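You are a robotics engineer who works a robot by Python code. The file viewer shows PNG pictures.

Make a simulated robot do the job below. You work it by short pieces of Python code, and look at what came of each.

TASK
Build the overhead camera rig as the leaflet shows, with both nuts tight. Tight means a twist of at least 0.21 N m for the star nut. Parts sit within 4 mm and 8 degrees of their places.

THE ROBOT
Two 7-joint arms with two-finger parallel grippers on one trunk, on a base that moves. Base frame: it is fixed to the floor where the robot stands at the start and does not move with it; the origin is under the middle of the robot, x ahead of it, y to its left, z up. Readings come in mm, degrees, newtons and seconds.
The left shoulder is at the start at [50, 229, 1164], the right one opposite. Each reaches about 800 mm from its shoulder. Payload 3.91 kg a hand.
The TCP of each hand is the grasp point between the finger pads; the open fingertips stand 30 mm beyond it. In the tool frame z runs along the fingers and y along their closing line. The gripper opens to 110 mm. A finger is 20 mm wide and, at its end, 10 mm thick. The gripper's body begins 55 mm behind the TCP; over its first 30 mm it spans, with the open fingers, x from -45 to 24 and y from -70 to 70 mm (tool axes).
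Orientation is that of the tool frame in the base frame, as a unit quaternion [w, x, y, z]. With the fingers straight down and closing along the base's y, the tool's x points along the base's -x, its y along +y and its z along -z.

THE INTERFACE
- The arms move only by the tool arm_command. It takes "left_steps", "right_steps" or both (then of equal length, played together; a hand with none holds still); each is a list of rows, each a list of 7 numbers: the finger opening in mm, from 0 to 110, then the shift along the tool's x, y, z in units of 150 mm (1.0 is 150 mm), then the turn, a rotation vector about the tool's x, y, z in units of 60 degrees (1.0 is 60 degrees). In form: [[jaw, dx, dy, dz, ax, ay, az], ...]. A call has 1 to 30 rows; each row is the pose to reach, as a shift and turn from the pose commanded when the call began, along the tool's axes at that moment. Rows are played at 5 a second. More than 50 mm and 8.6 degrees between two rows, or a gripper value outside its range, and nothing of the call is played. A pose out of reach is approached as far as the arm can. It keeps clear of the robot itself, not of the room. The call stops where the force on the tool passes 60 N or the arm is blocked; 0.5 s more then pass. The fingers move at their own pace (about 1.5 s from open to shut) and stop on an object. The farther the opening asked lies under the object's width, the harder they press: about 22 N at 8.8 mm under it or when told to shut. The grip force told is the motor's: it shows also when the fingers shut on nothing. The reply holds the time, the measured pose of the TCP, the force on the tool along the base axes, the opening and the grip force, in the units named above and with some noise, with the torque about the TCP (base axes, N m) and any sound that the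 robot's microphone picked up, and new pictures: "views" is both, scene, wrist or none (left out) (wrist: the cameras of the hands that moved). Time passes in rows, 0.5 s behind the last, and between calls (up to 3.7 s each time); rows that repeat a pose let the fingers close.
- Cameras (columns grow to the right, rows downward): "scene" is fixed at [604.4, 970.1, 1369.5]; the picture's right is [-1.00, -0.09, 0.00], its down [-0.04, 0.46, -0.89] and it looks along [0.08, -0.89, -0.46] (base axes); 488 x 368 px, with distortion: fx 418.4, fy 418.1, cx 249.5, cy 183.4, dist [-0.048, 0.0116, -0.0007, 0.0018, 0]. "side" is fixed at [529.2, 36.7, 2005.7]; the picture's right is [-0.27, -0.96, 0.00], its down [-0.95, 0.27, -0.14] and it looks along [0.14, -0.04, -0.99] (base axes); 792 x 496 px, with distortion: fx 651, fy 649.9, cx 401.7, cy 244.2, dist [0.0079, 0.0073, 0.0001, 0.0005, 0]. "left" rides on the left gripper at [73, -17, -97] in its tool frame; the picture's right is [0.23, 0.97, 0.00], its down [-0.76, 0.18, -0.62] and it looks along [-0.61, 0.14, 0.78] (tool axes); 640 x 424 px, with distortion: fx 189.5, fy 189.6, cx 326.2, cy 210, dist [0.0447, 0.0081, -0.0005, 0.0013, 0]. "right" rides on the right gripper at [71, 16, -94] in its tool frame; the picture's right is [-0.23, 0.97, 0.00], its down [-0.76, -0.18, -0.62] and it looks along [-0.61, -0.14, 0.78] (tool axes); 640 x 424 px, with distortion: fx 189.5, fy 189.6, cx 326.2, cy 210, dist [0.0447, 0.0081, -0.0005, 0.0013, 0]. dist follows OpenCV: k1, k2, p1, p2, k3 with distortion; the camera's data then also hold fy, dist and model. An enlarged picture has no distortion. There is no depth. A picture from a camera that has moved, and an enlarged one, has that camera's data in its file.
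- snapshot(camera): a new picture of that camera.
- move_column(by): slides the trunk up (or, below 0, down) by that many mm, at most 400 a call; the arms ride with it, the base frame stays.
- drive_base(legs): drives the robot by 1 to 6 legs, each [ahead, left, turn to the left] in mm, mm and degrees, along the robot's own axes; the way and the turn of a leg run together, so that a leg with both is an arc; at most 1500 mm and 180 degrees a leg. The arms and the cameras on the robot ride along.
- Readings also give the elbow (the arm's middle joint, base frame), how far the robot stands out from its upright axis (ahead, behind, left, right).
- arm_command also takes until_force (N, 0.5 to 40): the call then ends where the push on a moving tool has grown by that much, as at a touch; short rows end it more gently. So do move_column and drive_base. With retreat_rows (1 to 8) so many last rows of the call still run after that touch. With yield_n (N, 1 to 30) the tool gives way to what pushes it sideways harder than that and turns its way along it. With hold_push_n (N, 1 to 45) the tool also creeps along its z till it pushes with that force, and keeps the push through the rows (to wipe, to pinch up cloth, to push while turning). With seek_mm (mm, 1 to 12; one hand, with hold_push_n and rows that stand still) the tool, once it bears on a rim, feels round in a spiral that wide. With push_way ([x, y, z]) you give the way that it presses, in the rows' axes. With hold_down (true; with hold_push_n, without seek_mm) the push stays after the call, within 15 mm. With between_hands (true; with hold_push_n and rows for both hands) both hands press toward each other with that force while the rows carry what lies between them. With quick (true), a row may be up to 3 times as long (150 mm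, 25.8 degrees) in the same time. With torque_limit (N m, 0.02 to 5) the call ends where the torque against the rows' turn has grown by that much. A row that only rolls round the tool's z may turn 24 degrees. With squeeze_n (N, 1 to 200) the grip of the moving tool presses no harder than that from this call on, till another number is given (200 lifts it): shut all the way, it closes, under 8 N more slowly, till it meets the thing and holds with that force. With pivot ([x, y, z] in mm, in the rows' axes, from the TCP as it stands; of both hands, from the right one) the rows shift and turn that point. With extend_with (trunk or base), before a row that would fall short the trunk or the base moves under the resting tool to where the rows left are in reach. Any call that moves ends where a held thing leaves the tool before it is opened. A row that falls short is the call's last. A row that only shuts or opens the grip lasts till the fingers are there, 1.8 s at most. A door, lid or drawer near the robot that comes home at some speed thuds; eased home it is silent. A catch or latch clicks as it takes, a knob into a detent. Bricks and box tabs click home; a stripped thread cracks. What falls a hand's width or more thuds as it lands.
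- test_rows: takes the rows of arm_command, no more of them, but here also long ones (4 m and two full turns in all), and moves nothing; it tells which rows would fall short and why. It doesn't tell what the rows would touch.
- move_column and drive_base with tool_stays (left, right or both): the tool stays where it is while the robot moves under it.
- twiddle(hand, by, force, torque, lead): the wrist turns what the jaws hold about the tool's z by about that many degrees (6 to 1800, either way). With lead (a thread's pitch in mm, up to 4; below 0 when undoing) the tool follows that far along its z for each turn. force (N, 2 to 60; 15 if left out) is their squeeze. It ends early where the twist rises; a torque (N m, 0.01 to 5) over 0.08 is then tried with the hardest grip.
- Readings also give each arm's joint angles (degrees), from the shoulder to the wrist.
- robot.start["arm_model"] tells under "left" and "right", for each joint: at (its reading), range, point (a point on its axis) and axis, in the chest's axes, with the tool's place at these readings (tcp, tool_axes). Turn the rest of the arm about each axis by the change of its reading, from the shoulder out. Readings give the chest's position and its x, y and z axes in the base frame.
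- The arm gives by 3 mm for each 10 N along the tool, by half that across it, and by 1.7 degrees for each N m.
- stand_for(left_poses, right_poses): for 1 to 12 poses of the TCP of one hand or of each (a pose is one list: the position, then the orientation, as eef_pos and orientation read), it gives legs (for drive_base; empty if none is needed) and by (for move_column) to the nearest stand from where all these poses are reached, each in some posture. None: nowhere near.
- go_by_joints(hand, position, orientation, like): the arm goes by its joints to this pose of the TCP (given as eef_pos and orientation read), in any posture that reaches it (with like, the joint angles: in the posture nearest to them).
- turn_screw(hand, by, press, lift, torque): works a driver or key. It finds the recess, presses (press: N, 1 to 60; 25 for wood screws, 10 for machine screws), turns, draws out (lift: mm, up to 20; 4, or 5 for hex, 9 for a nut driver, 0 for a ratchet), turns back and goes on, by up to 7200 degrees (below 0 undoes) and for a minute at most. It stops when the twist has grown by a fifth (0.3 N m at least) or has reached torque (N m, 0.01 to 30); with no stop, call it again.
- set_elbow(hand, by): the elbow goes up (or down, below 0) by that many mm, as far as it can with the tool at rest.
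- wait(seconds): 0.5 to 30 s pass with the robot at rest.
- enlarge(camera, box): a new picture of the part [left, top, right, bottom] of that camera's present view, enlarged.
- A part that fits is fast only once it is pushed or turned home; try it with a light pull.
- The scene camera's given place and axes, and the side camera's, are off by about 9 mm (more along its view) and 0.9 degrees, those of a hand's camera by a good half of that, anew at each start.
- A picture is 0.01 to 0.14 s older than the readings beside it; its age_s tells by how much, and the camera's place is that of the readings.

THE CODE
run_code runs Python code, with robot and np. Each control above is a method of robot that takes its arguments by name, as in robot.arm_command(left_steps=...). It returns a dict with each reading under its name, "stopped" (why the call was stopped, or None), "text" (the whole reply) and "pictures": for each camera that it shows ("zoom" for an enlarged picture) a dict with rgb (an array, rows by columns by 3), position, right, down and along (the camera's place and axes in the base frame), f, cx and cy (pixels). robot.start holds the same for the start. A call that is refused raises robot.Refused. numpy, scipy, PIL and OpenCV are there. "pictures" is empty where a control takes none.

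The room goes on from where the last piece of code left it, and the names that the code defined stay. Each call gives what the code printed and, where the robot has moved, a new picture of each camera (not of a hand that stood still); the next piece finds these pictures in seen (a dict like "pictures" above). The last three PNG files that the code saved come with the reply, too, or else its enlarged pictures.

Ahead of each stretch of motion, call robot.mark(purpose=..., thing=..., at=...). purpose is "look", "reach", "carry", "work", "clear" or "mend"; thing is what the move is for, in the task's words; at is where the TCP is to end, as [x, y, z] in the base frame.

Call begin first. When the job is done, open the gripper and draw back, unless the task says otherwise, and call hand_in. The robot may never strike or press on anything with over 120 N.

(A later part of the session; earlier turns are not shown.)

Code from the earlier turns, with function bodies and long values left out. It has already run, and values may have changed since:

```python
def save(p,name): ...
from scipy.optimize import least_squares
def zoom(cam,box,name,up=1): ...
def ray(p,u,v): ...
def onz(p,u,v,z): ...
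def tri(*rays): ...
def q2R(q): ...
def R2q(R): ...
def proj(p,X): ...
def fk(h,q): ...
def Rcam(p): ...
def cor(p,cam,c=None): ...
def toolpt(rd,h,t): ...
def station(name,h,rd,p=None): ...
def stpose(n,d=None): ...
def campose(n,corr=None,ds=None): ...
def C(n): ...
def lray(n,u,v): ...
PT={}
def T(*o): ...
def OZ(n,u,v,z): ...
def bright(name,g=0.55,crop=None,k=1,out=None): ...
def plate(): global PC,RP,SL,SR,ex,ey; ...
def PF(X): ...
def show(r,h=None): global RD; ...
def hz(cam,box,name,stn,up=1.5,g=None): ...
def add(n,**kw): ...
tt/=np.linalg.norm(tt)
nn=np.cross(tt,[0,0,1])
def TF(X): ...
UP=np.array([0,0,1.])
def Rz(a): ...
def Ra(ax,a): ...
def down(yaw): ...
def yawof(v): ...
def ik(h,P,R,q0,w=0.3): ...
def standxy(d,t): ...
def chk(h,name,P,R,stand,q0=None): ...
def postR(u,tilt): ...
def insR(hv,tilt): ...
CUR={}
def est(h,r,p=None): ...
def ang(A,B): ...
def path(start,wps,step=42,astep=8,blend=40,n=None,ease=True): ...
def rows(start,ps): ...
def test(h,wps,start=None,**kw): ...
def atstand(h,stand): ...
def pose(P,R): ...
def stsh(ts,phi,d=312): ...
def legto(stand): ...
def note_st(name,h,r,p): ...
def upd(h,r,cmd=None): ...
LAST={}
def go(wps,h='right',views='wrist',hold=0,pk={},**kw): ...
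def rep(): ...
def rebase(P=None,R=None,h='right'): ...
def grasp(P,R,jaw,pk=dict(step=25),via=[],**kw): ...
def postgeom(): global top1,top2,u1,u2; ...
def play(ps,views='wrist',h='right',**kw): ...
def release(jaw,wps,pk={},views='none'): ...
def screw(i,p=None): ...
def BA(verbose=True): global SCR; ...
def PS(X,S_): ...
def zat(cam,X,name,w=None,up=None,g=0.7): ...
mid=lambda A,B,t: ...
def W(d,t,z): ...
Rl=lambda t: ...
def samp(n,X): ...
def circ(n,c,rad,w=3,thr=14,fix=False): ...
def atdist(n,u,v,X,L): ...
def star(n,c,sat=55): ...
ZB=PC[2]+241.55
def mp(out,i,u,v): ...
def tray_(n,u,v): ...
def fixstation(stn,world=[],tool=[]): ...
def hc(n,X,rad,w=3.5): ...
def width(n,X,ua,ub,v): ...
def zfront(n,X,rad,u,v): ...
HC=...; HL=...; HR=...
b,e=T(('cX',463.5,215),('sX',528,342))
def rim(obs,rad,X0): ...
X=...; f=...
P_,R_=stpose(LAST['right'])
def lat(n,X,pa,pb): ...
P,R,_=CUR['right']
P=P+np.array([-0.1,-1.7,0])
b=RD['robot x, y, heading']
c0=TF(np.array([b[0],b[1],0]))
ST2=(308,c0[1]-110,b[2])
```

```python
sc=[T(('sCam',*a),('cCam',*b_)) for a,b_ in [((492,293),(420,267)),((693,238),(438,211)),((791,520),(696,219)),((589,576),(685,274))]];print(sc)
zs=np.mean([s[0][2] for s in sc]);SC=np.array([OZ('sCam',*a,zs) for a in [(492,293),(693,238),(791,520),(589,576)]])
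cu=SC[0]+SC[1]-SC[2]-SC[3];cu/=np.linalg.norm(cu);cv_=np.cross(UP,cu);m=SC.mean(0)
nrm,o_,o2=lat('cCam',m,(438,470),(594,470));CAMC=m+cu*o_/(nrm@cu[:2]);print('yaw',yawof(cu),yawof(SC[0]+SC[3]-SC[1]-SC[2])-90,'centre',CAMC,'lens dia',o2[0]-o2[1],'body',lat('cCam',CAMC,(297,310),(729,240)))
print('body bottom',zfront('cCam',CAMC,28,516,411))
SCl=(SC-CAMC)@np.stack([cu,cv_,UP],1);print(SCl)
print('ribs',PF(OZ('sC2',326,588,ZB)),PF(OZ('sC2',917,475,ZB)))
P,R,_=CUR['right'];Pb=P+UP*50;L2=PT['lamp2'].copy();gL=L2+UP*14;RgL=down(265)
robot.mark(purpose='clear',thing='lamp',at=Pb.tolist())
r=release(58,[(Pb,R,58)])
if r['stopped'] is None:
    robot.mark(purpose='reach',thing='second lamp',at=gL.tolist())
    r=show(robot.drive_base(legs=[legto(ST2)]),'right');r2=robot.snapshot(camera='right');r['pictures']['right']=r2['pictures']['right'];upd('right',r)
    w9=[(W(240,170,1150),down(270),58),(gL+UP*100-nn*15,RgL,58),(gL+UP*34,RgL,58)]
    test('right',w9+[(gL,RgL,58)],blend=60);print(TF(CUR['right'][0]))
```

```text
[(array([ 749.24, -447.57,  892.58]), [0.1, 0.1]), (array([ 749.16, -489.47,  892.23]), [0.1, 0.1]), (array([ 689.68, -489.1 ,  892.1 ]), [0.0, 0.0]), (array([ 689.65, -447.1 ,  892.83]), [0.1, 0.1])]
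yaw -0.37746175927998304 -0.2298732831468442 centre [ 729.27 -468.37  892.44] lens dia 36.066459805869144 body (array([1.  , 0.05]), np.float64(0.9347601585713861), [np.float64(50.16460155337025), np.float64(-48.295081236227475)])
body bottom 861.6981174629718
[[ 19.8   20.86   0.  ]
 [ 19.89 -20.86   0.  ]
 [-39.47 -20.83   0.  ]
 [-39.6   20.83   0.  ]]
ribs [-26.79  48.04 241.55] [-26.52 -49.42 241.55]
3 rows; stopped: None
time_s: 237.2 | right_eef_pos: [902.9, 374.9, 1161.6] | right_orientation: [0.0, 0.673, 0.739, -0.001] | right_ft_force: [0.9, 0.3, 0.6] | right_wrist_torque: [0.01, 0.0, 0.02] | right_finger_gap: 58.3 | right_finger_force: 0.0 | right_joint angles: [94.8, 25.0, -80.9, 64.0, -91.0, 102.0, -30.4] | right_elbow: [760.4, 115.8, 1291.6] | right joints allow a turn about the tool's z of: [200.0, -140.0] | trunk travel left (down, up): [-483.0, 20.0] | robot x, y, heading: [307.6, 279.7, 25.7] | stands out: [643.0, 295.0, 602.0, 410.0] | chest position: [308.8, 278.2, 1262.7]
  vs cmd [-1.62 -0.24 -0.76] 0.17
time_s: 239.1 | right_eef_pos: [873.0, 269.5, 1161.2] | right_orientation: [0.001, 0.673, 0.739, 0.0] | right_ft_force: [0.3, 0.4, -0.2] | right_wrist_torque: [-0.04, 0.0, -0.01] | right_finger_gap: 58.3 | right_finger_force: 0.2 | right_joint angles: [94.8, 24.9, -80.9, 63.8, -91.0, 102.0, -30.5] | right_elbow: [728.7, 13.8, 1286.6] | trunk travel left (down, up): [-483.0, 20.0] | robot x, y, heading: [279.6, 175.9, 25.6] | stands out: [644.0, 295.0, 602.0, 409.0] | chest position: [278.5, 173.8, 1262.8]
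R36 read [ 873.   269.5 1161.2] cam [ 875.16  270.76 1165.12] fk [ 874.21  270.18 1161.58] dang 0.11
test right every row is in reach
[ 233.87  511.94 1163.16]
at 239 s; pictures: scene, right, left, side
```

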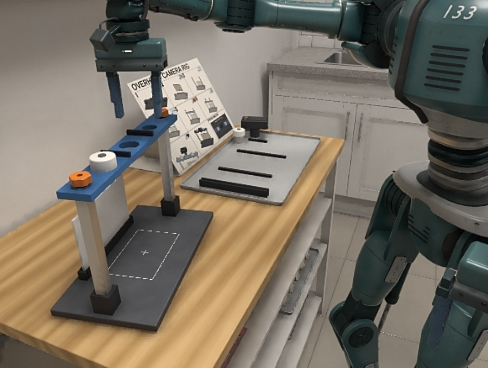

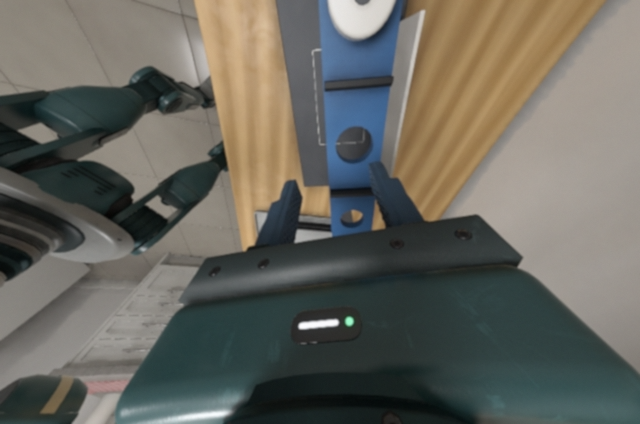

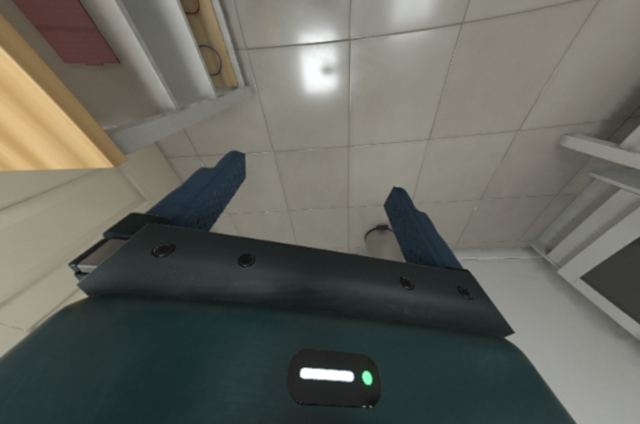

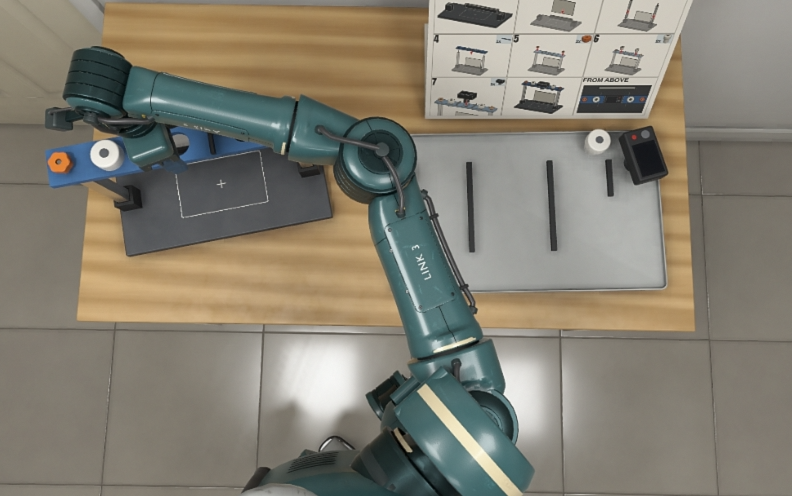

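```python
r=go(w9,pk=dict(step=42,blend=70))
hz('right',[240,90,430,220],'rV',LAST['right']);zat('scene',L2+UP*45,'cAA',w=75)
P_,R_=stpose(LAST['right']);c=circ('rV',L2,7,w=5);print(c,R_.T@(c[0]-P_),R_[:,2]*57.3)
```

```text
20 rows; stopped: None
time_s: 243.4 | right_eef_pos: [778.7, -407.9, 920.2] | right_orientation: [-0.003, 0.736, 0.677, -0.003] | right_ft_force: [-0.7, 0.1, -0.3] | right_wrist_torque: [0.02, 0.0, -0.05] | right_finger_gap: 58.3 | right_finger_force: 0.0 | right_joint angles: [79.0, 96.6, -116.9, 57.5, -66.3, 60.0, -105.3] | right_elbow: [538.8, -296.8, 1252.8] | right joints allow a turn about the tool's z of: [270.0, -60.0] | trunk travel left (down, up): [-483.0, 20.0] | robot x, y, heading: [279.5, 175.6, 25.6] | stands out: [348.0, 295.0, 602.0, 790.0] | chest position: [278.9, 172.2, 1259.7]
R37 read [ 778.7 -407.9  920.2] cam [ 779.34 -407.42  922.49] fk [ 779.83 -407.83  919.43] dang 0.33
  vs cmd [-0.63 -3.05  0.79] 0.38
(array([ 779.53, -405.54,  872.56]), np.float64(7.4), '43/60') [ 2.14  0.63 48.78] [ -0.35   0.05 -57.3 ]
at 243 s; pictures: scene, right, side, rV.png, cAA.png
```

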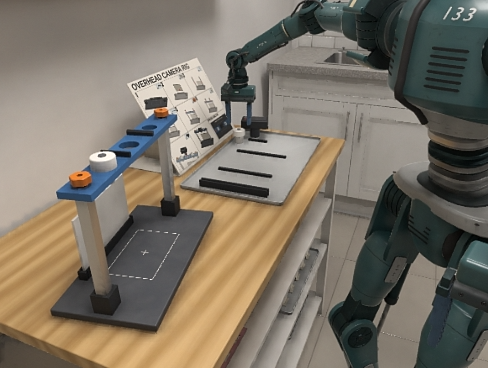

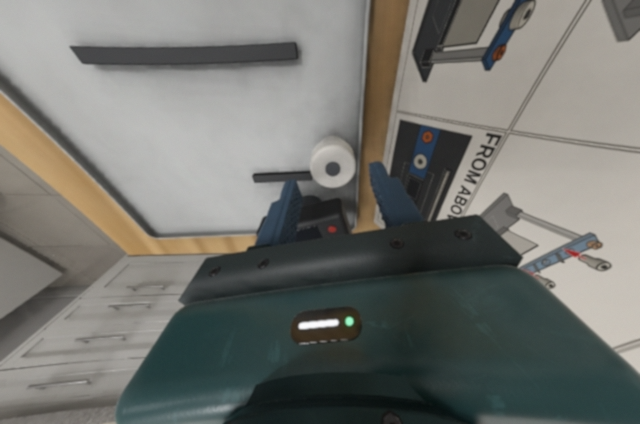

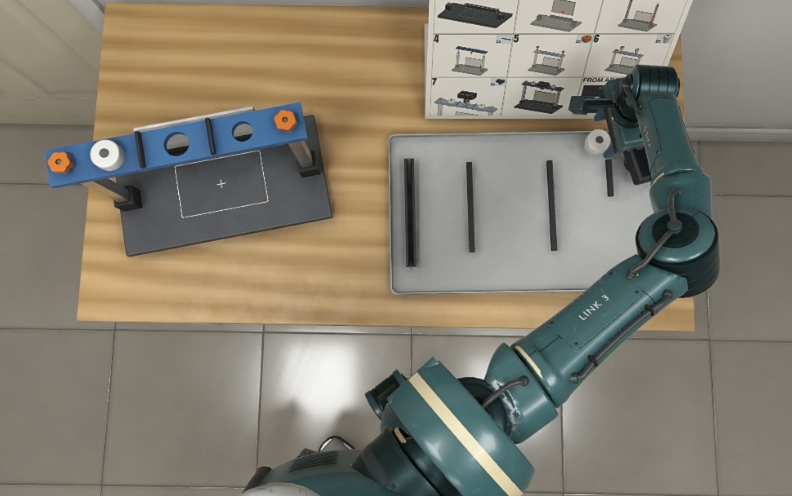

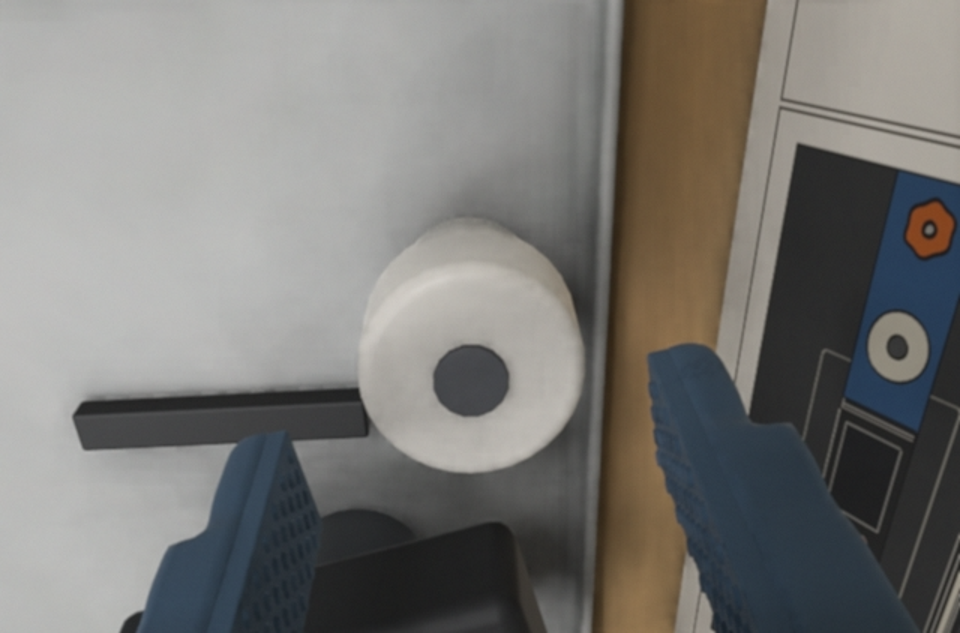

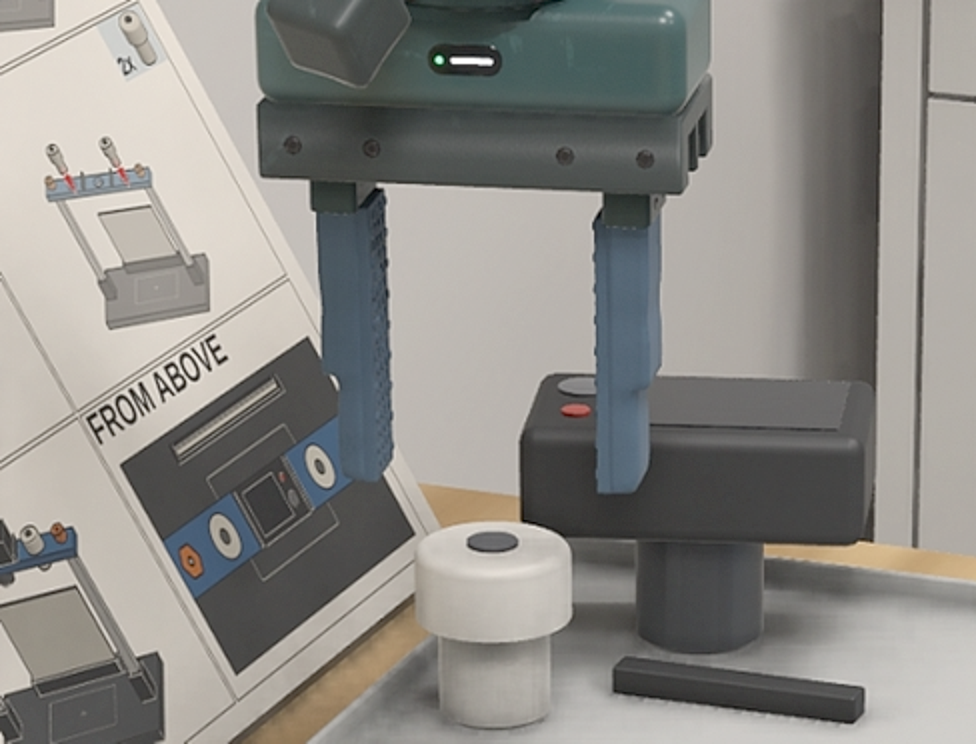

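```python
P_,R_=fixstation('R37',[('rV',471,381.5,L2)],[('cAA',u,v,screw(i)) for i,(u,v) in enumerate([(645,158.5),(565,155.5),(372,148),(293,145)])]);print(R_.T@(L2-P_))
rebase(P_,R_);gL=L2+UP*14
robot.mark(purpose='reach',thing='second lamp',at=gL.tolist())
r=grasp(gL,RgL,58,pk=dict(step=17))
if r['stopped'] is None and 39<r['right_finger_gap']<44:
    pL=HR+UP*(62+7);RpL=down(270)
    robot.mark(purpose='carry',thing='second lamp',at=(HR+UP*35).tolist())
    r=go([(gL+UP*100+tt*8-nn*5,RgL,0),(W(290,200,1180),down(268),0),(pL+UP*34,RpL,0),(pL,RpL,0)],pk=dict(step=40,blend=45))
    hz('right',[230,30,430,240],'rW',LAST['right']);zat('scene',HR+UP*60,'cX',w=115);zat('side',HR+UP*35,'sX')
    oH=hc('rW',HC,18.85)
```

```text
R37 [0.02 0.   0.  ] [ 0.41  0.75 -0.13] res 0.405047137611632
[ 2.28  0.34 48.66]
5 rows; stopped: None
time_s: 245.3 | right_eef_pos: [780.4, -403.5, 885.4] | right_orientation: [0.001, 0.737, 0.676, 0.001] | right_ft_force: [-0.6, -0.2, -0.7] | right_wrist_torque: [0.01, 0.01, -0.01] | right_finger_gap: 40.1 | right_finger_force: 22.4 | right_joint angles: [74.9, 91.8, -123.6, 54.2, -55.9, 52.6, -108.8] | right_elbow: [562.2, -290.9, 1250.0] | right joints allow a turn about the tool's z of: [280.0, -60.0] | trunk travel left (down, up): [-483.0, 20.0] | robot x, y, heading: [279.5, 175.6, 25.6] | stands out: [348.0, 295.0, 602.0, 788.0] | chest position: [278.8, 172.2, 1259.7]
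R38 read [ 780.4 -403.5  885.4] cam [ 780.06 -404.87  888.11] fk [ 780.46 -404.74  884.72] dang 0.14
  vs cmd [0.58 0.42 0.2 ] 0.23
21 rows; stopped: None
time_s: 249.9 | right_eef_pos: [891.1, 180.9, 1148.3] | right_orientation: [0.003, 0.708, 0.706, 0.001] | right_ft_force: [-0.1, 0.0, -0.4] | right_wrist_torque: [0.04, -0.01, 0.02] | right_finger_gap: 40.1 | right_finger_force: 21.9 | right_joint angles: [94.1, 39.4, -82.7, 74.3, -90.0, 100.4, -29.0] | right_elbow: [725.6, -67.4, 1284.2] | right joints allow a turn about the tool's z of: [200.0, -140.0] | trunk travel left (down, up): [-483.0, 20.0] | robot x, y, heading: [279.5, 175.6, 25.6] | stands out: [627.0, 295.0, 602.0, 476.0] | chest position: [278.0, 172.2, 1263.2]
R39 read [ 891.1  180.9 1148.3] cam [ 891.48  181.69 1148.74] fk [ 889.87  180.84 1147.88] dang 0.21
  vs cmd [1.34 1.42 0.13] 0.46
rW (array([ 898.03,  277.  , 1079.4 ]), np.float64(18.73), '27/27')
at 250 s; pictures: scene, right, side, rW.png, cX.png, sX.png
```

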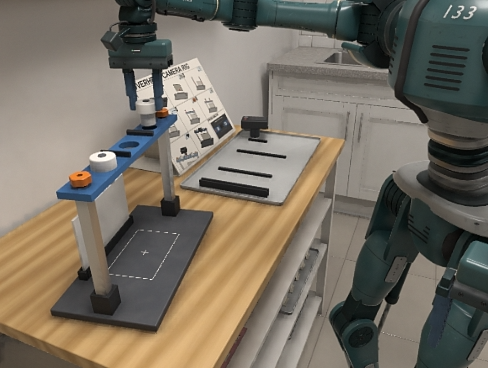

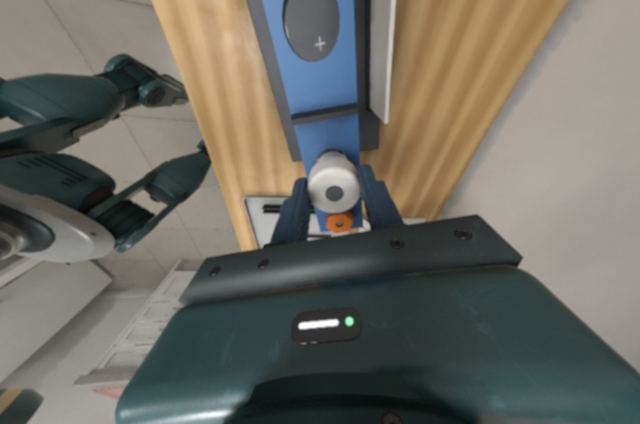

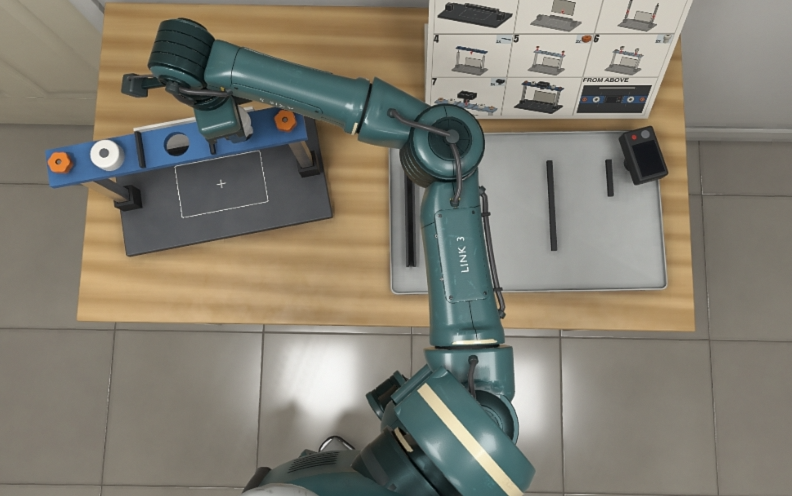

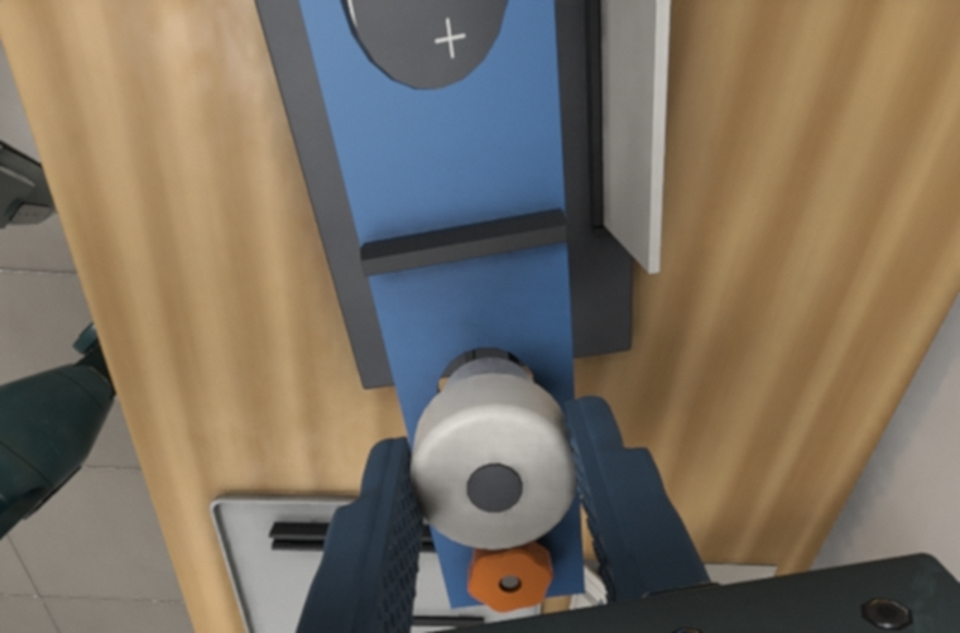

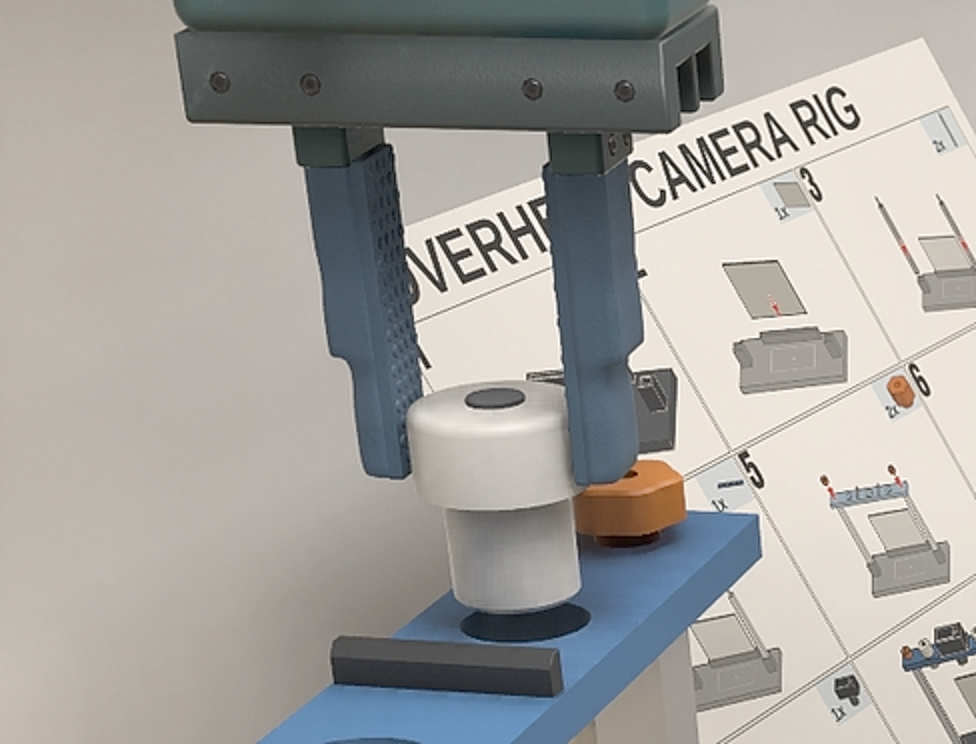

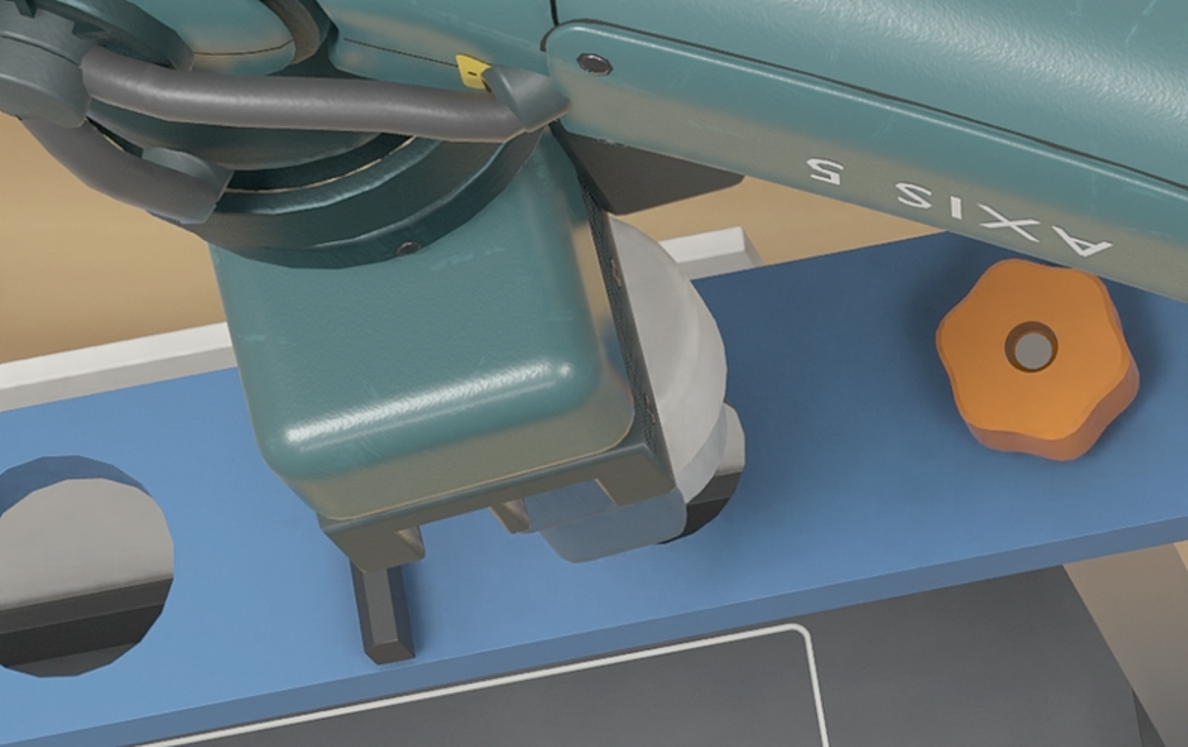

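```python
P_,R_=fixstation('R39',[oH+(HC,),('rW',450,38.5,PT['cross'])],[('cX',u,v,screw(i)) for i,(u,v) in enumerate([(625,90.5),(532.5,89),(310,84.5),(219,82.5)])])
b,e=T(('cX',495,397.5),('rW',495,488.5));print(b-HR,e,b+R_[:,2]*48-HR)
sc_=[('cX',455,598),('cX',475,610),('cX',505,614),('cX',540,611),('cX',568,601),('cX',580,590)]
X,f=rim(sc_+[('sX',727,420),('sX',721,458),('sX',703,487)],15,HR+UP*6);print(X-HR,f)
X,f=rim(sc_+[('sX',727,420),('sX',721,458),('sX',703,487),('rW',487,358),('rW',458,369),('rW',518,366)],15,HR+UP*6);print(X-HR,f)
print(lat('cX',HR,(451,585),(581,580)),'hole',lat('cX',HR,(461,625),(590,618)))
```

```text
R39 [ 0.1  -0.    0.03] [-0.25  0.48  0.39] res 0.5324049518365825
[ 1.23  0.58 56.02] [0.2, 0.2] [1.56 0.57 8.02]
[1.3  0.07 7.49] [-0.08 -0.55  0.23  0.44 -0.41 -0.2   0.02 -0.04 -0.02]
[1.28 0.02 7.48] [-0.05 -0.51  0.25  0.45 -0.42 -0.24 -0.02 -0.08 -0.06 -0.11  0.05 -0.16]
(array([0.95, 0.32]), np.float64(1.3500890877704563), [np.float64(16.694857572511182), np.float64(-13.99467939697027)]) hole (array([0.95, 0.32]), np.float64(0.20338603897359064), [np.float64(15.549979366702928), np.float64(-15.143207288755747)])
at 250 s; pictures: none, as the robot has not moved
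```

```python
P,R,_=CUR['right'];P=P+np.array([-1.2,-0.1,0])
robot.mark(purpose='carry',thing='second lamp',at=(P-UP*35).tolist())
r=play([(P-UP*z,R,0) for z in [2.5,5.5,8,10.5,14,19,24,29,33,36,39]],until_force=5)
zat('scene',HR+UP*30,'cX');zat('side',HR+UP*35,'sX')
```

```text
11 rows; stopped: stopped in row 11 (right hand): the force on the tool changed by as much as was asked; the commanded pose now lies on the row's line, as far along as the tool got
time_s: 252.7 | right_eef_pos: [889.2, 181.2, 1112.7] | right_orientation: [0.004, 0.708, 0.706, 0.001] | right_ft_force: [0.2, 0.4, -0.6] | right_wrist_torque: [0.01, -0.03, -0.02] | right_finger_gap: 40.1 | right_finger_force: 21.9 | right_joint angles: [90.6, 40.2, -83.5, 75.8, -91.6, 96.8, -28.6] | right_elbow: [728.0, -69.1, 1267.2] | right joints allow a turn about the tool's z of: [200.0, -140.0] | trunk travel left (down, up): [-483.0, 20.0] | robot x, y, heading: [279.5, 175.7, 25.6] | stands out: [626.0, 295.0, 602.0, 479.0] | chest position: [277.7, 172.2, 1263.1] | stopped in row 11 (right hand): the force on the tool changed by as much as was asked; the commanded pose now lies on the row's line, as far along as the tool got
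R40 read [ 889.2  181.2 1112.7] cam [ 890.14  181.42 1115.  ] fk [ 889.05  180.76 1113.03] dang 0.20
at 253 s; pictures: scene, right, side, cX.png, sX.png
```

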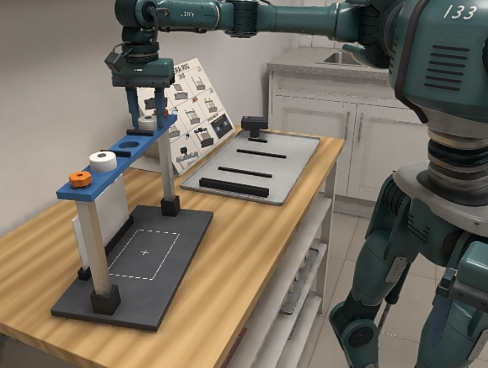

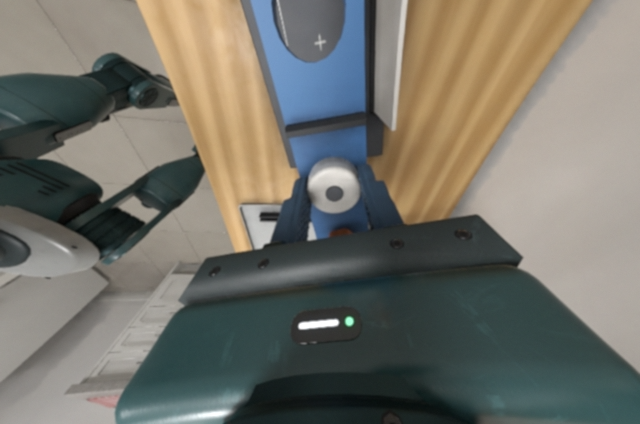

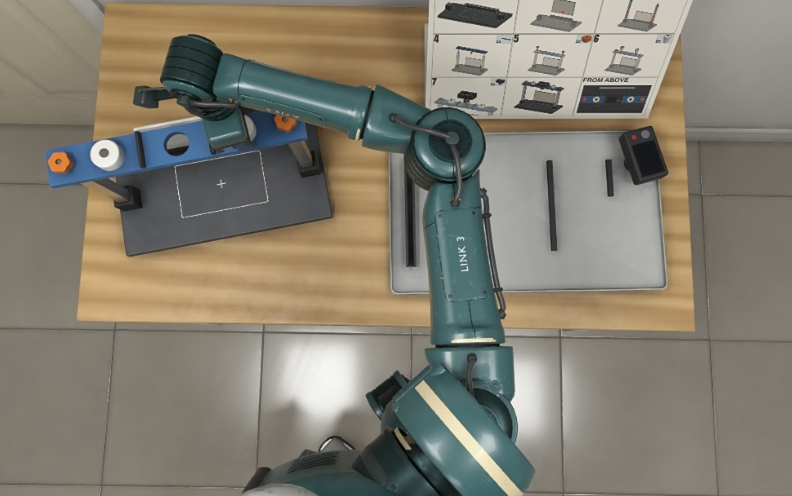

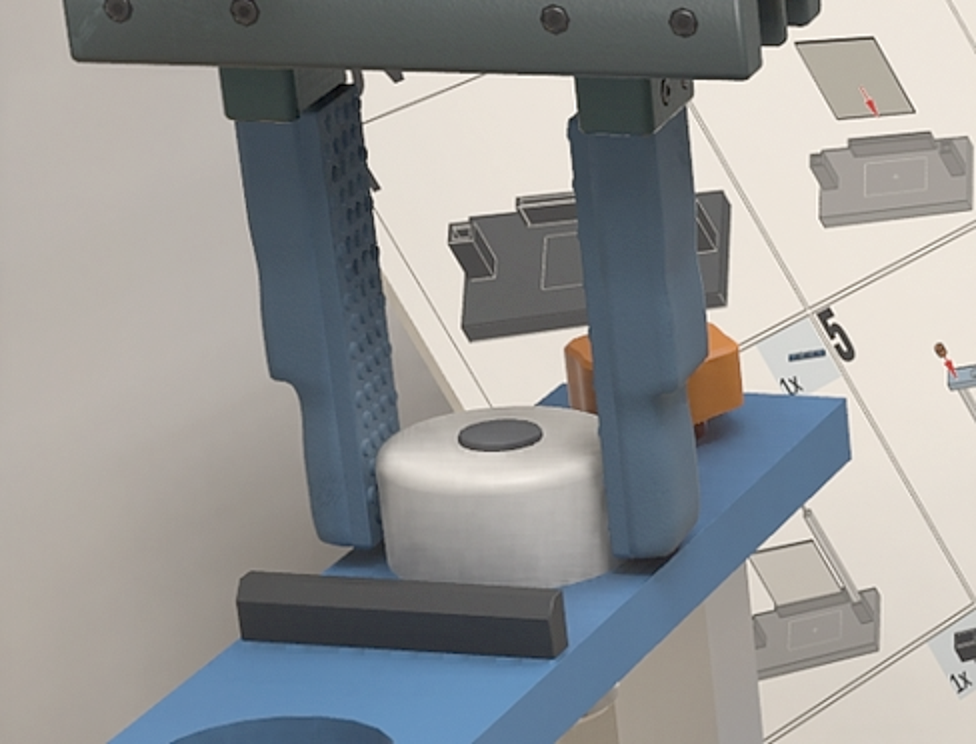

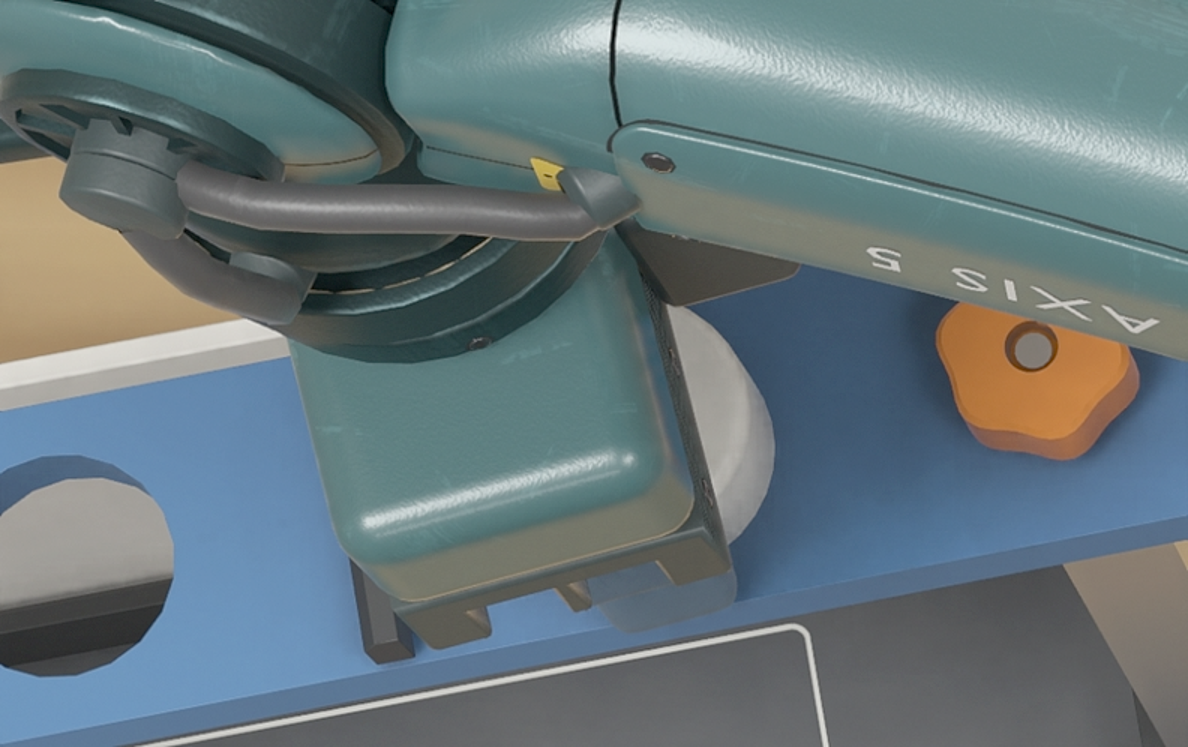

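```python
P,R,_=CUR['right'];Pb=P+UP*50;gK=CAMC+UP*5;RgK=down(179.68)
w10=[(W(265,190,1150),down(235),78),(gK+UP*100+tt*12-nn*8,RgK,78),(gK+UP*42,RgK,78)]
pK=HC+UP*(73.7+7);RpK=down(yawof(HL-HR))
w11=[(gK+UP*90-nn*5+tt*5,RgK,0),(W(265,190,1192),down(125),0),(pK+UP*33,RpK,0),(pK,RpK,0)]
test('right',[(Pb,R,58)]+w10+[(gK,RgK,78)],blend=60);test('right',[(Pb,R,58)]+w10+[(gK,RgK,78)]+w11+[(pK-UP*48,RpK,0)],blend=45)
robot.mark(purpose='clear',thing='second lamp',at=Pb.tolist())
r=release(58,[(Pb,R,62)])
if r['stopped'] is None:
    robot.mark(purpose='reach',thing='camera',at=gK.tolist())
    r=go(w10,pk=dict(step=42,blend=70))
    hz('right',[240,70,430,230],'rV',LAST['right']);zat('scene',CAMC+UP*30,'cAA',w=75)
    P_,R_=stpose(LAST['right']);print(R_.T@(CAMC-P_),R_[:,2]*57.3,proj(C('rV'),SC),proj(C('rV'),[PT['red'],PT['grey']]))
```

```text
test right every row is in reach
test right right hand would fall short: row 28, 29, 30 (row 28: joint 7 at its end (1 is at the shoulder); short by 6.0 mm and 34.0 degrees; another posture of the arm reaches the last pose; with extend_with the robot looks for a place from which the rows are in reach)
3 rows; stopped: None
time_s: 254.0 | right_eef_pos: [889.2, 181.2, 1163.3] | right_orientation: [0.003, 0.708, 0.706, 0.001] | right_ft_force: [0.4, 0.4, 0.1] | right_wrist_torque: [-0.03, 0.0, 0.02] | right_finger_gap: 62.0 | right_finger_force: 0.1 | right_joint angles: [95.3, 38.9, -81.8, 73.5, -89.7, 102.2, -29.2] | right_elbow: [727.4, -62.4, 1288.9] | right joints allow a turn about the tool's z of: [200.0, -140.0] | trunk travel left (down, up): [-483.0, 20.0] | robot x, y, heading: [279.5, 175.7, 25.6] | stands out: [627.0, 295.0, 602.0, 474.0] | chest position: [277.8, 172.3, 1263.2]
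  vs cmd [-0.47 -0.11 -0.55] 0.11
19 rows; stopped: None
time_s: 258.4 | right_eef_pos: [728.8, -470.4, 938.0] | right_orientation: [-0.002, 1.0, -0.001, -0.001] | right_ft_force: [-1.0, 0.6, -0.1] | right_wrist_torque: [0.01, -0.01, 0.03] | right_finger_gap: 78.1 | right_finger_force: 0.0 | right_joint angles: [95.2, 104.0, -126.0, 51.0, -70.2, 65.8, -31.1] | right_elbow: [504.3, -313.0, 1243.3] | right joints allow a turn about the tool's z of: [200.0, -140.0] | trunk travel left (down, up): [-483.0, 20.0] | robot x, y, heading: [279.5, 175.7, 25.6] | stands out: [348.0, 295.0, 602.0, 847.0] | chest position: [277.8, 172.3, 1263.1]
R41 read [ 728.8 -470.4  938. ] cam [ 728.52 -470.79  940.29] fk [ 728.5  -470.28  938.14] dang 0.21
  vs cmd [-0.61 -2.22 -0.29] 0.25
[ 0.68 -2.12 46.71] [ -0.09   0.13 -57.3 ] [[347.11 336.01]
 [543.66 291.62]
 [579.3  523.21]
 [417.36 552.51]] [[370.43 263.02]
 [475.35 238.13]]
at 258 s; pictures: scene, right, side, rV.png, cAA.png
```

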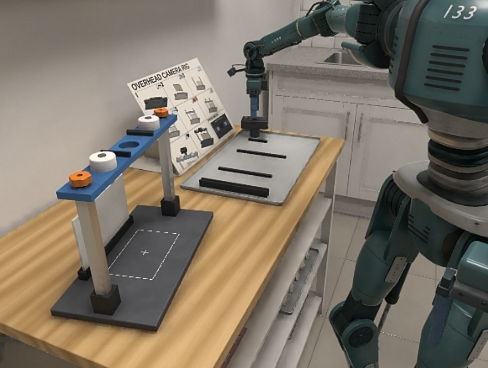

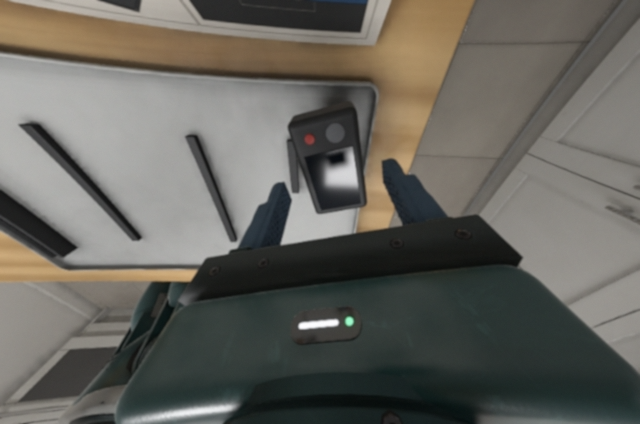

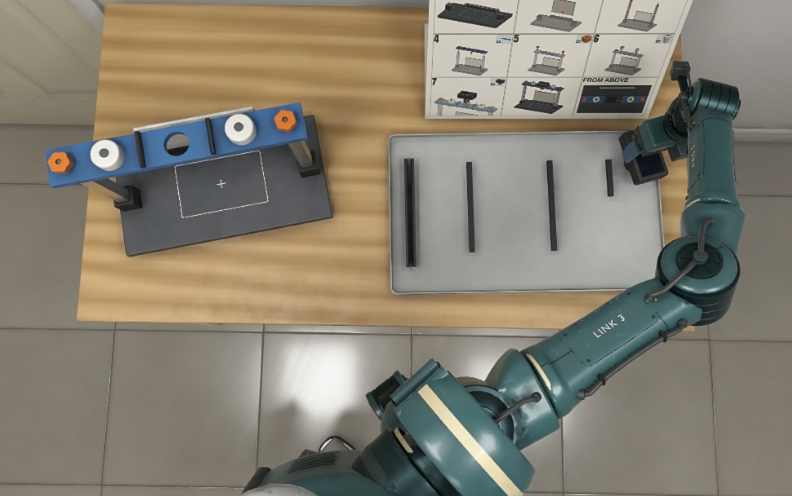

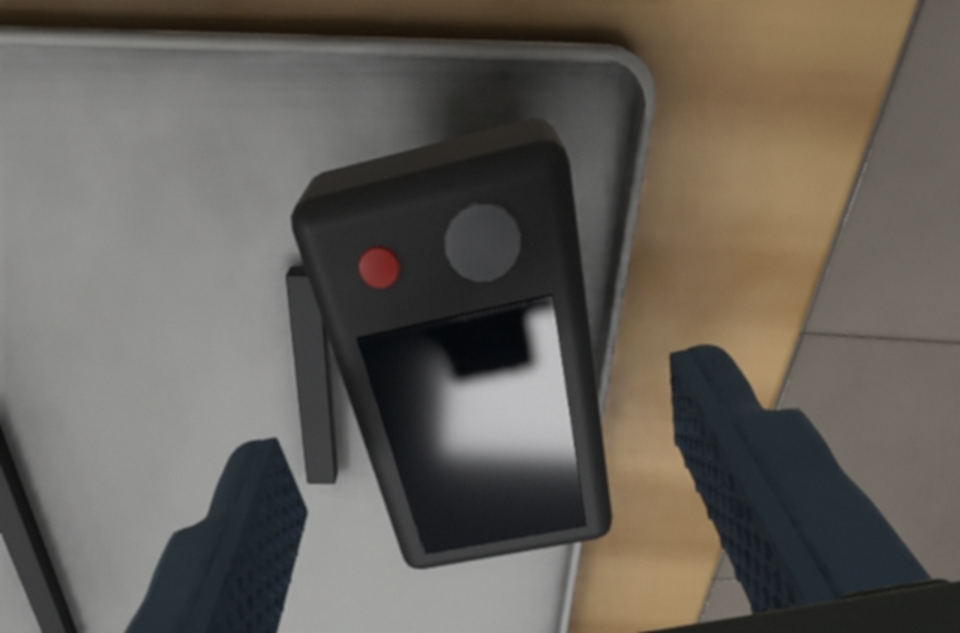

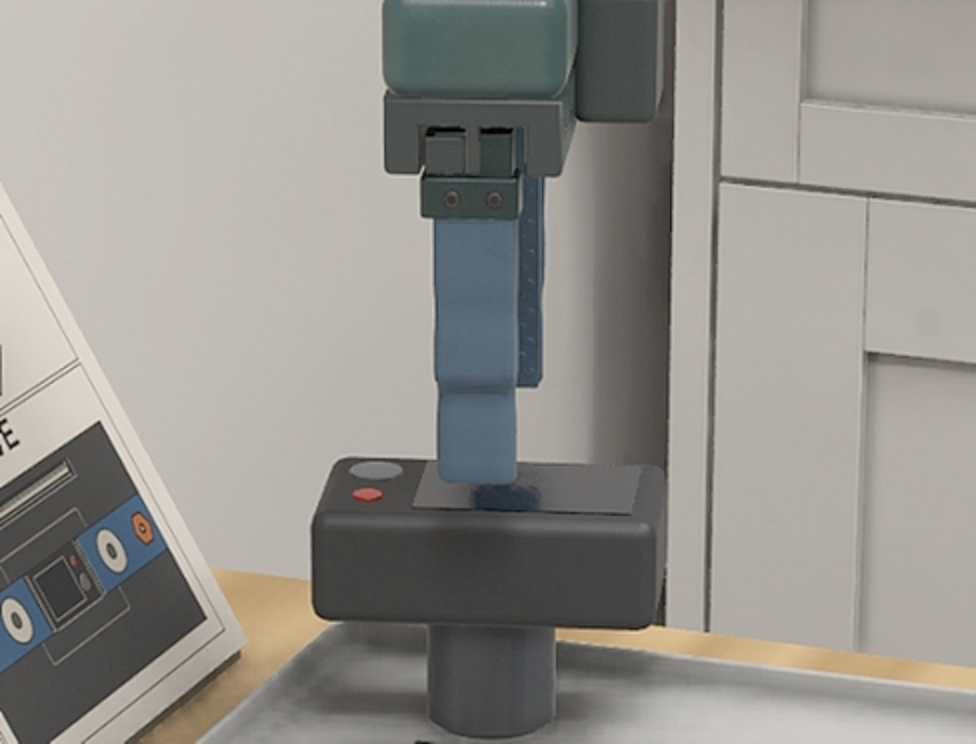

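```python
P_,R_=fixstation('R41',[('rV',357,339,SC[0]),('rV',553,296,SC[1]),('rV',586,526,SC[2]),('rV',425,554,SC[3]),('rV',379,268,PT['red']),('rV',483,243,PT['grey'])],[('cAA',476,483,np.array([0,-48.6,30.3]))]);print(R_.T@(CAMC-P_),yawof(R_.T@cu))
rebase(P_,R_)
ps=path(CUR['right'],[(gK,RgK,78)]+w11+[(pK-UP*48,RpK,0)],blend=45,n=30);tx=robot.test_rows(right_steps=rows(CUR['right'],ps))['text'];print(tx)
if tx.startswith('every'):
    robot.mark(purpose='reach',thing='camera',at=gK.tolist())
    r=grasp(gK,RgK,74,pk=dict(step=20))
    if r['stopped'] is None and 52<r['right_finger_gap']<59:
        robot.mark(purpose='carry',thing='camera',at=(pK-UP*43).tolist())
        r=go(w11,pk=dict(step=38,blend=45))
        hz('right',[230,20,430,240],'rW',LAST['right']);zat('scene',HC+UP*35,'cX',w=100,g=0.55);zat('side',HC+UP*35,'sX',g=0.55)
```

```text
R41 [ 0.04  0.01 -0.01] [ 1.13  1.53 -0.08] res 1.1198270987854748
[-0.45 -0.56 46.63] 0.24699490785846853
every row is in reach
5 rows; stopped: None
time_s: 260.6 | right_eef_pos: [728.3, -468.5, 896.4] | right_orientation: [0.001, 1.0, -0.004, -0.001] | right_ft_force: [0.0, -0.4, 0.5] | right_wrist_torque: [0.02, -0.03, 0.01] | right_finger_gap: 55.6 | right_finger_force: 21.8 | right_joint angles: [96.1, 97.0, -146.1, 46.1, -51.0, 55.8, -36.7] | right_elbow: [535.0, -299.9, 1243.3] | right joints allow a turn about the tool's z of: [210.0, -130.0] | trunk travel left (down, up): [-483.0, 20.0] | robot x, y, heading: [279.5, 175.6, 25.6] | stands out: [348.0, 295.0, 602.0, 846.0] | chest position: [277.9, 172.2, 1263.3]
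R42 read [ 728.3 -468.5  896.4] cam [ 728.2  -468.99  898.73] fk [ 728.22 -468.89  895.87] dang 0.27
  vs cmd [-1.02 -0.38  0.13] 0.27
26 rows; stopped: None
time_s: 266.3 | right_eef_pos: [897.9, 278.2, 1158.0] | right_orientation: [0.0, -0.678, 0.735, 0.0] | right_ft_force: [0.0, 0.4, -2.3] | right_wrist_torque: [0.03, 0.01, 0.0] | right_finger_gap: 55.6 | right_finger_force: 22.3 | right_joint angles: [95.9, 20.6, -83.9, 53.6, -90.5, 99.9, 153.5] | right_elbow: [728.6, 35.6, 1295.5] | right joints allow a turn about the tool's z of: [20.0, -320.0] | trunk travel left (down, up): [-483.0, 20.0] | robot x, y, heading: [279.5, 175.6, 25.6] | stands out: [664.0, 295.0, 602.0, 384.0] | chest position: [277.6, 173.2, 1264.1]
R43 read [ 897.9  278.2 1158. ] cam [ 897.03  279.51 1159.29] fk [ 897.15  278.18 1157.75] dang 0.17
  vs cmd [-0.16  1.25 -1.45] 0.14
at 266 s; pictures: scene, right, side, rW.png, cX.png, sX.png
```

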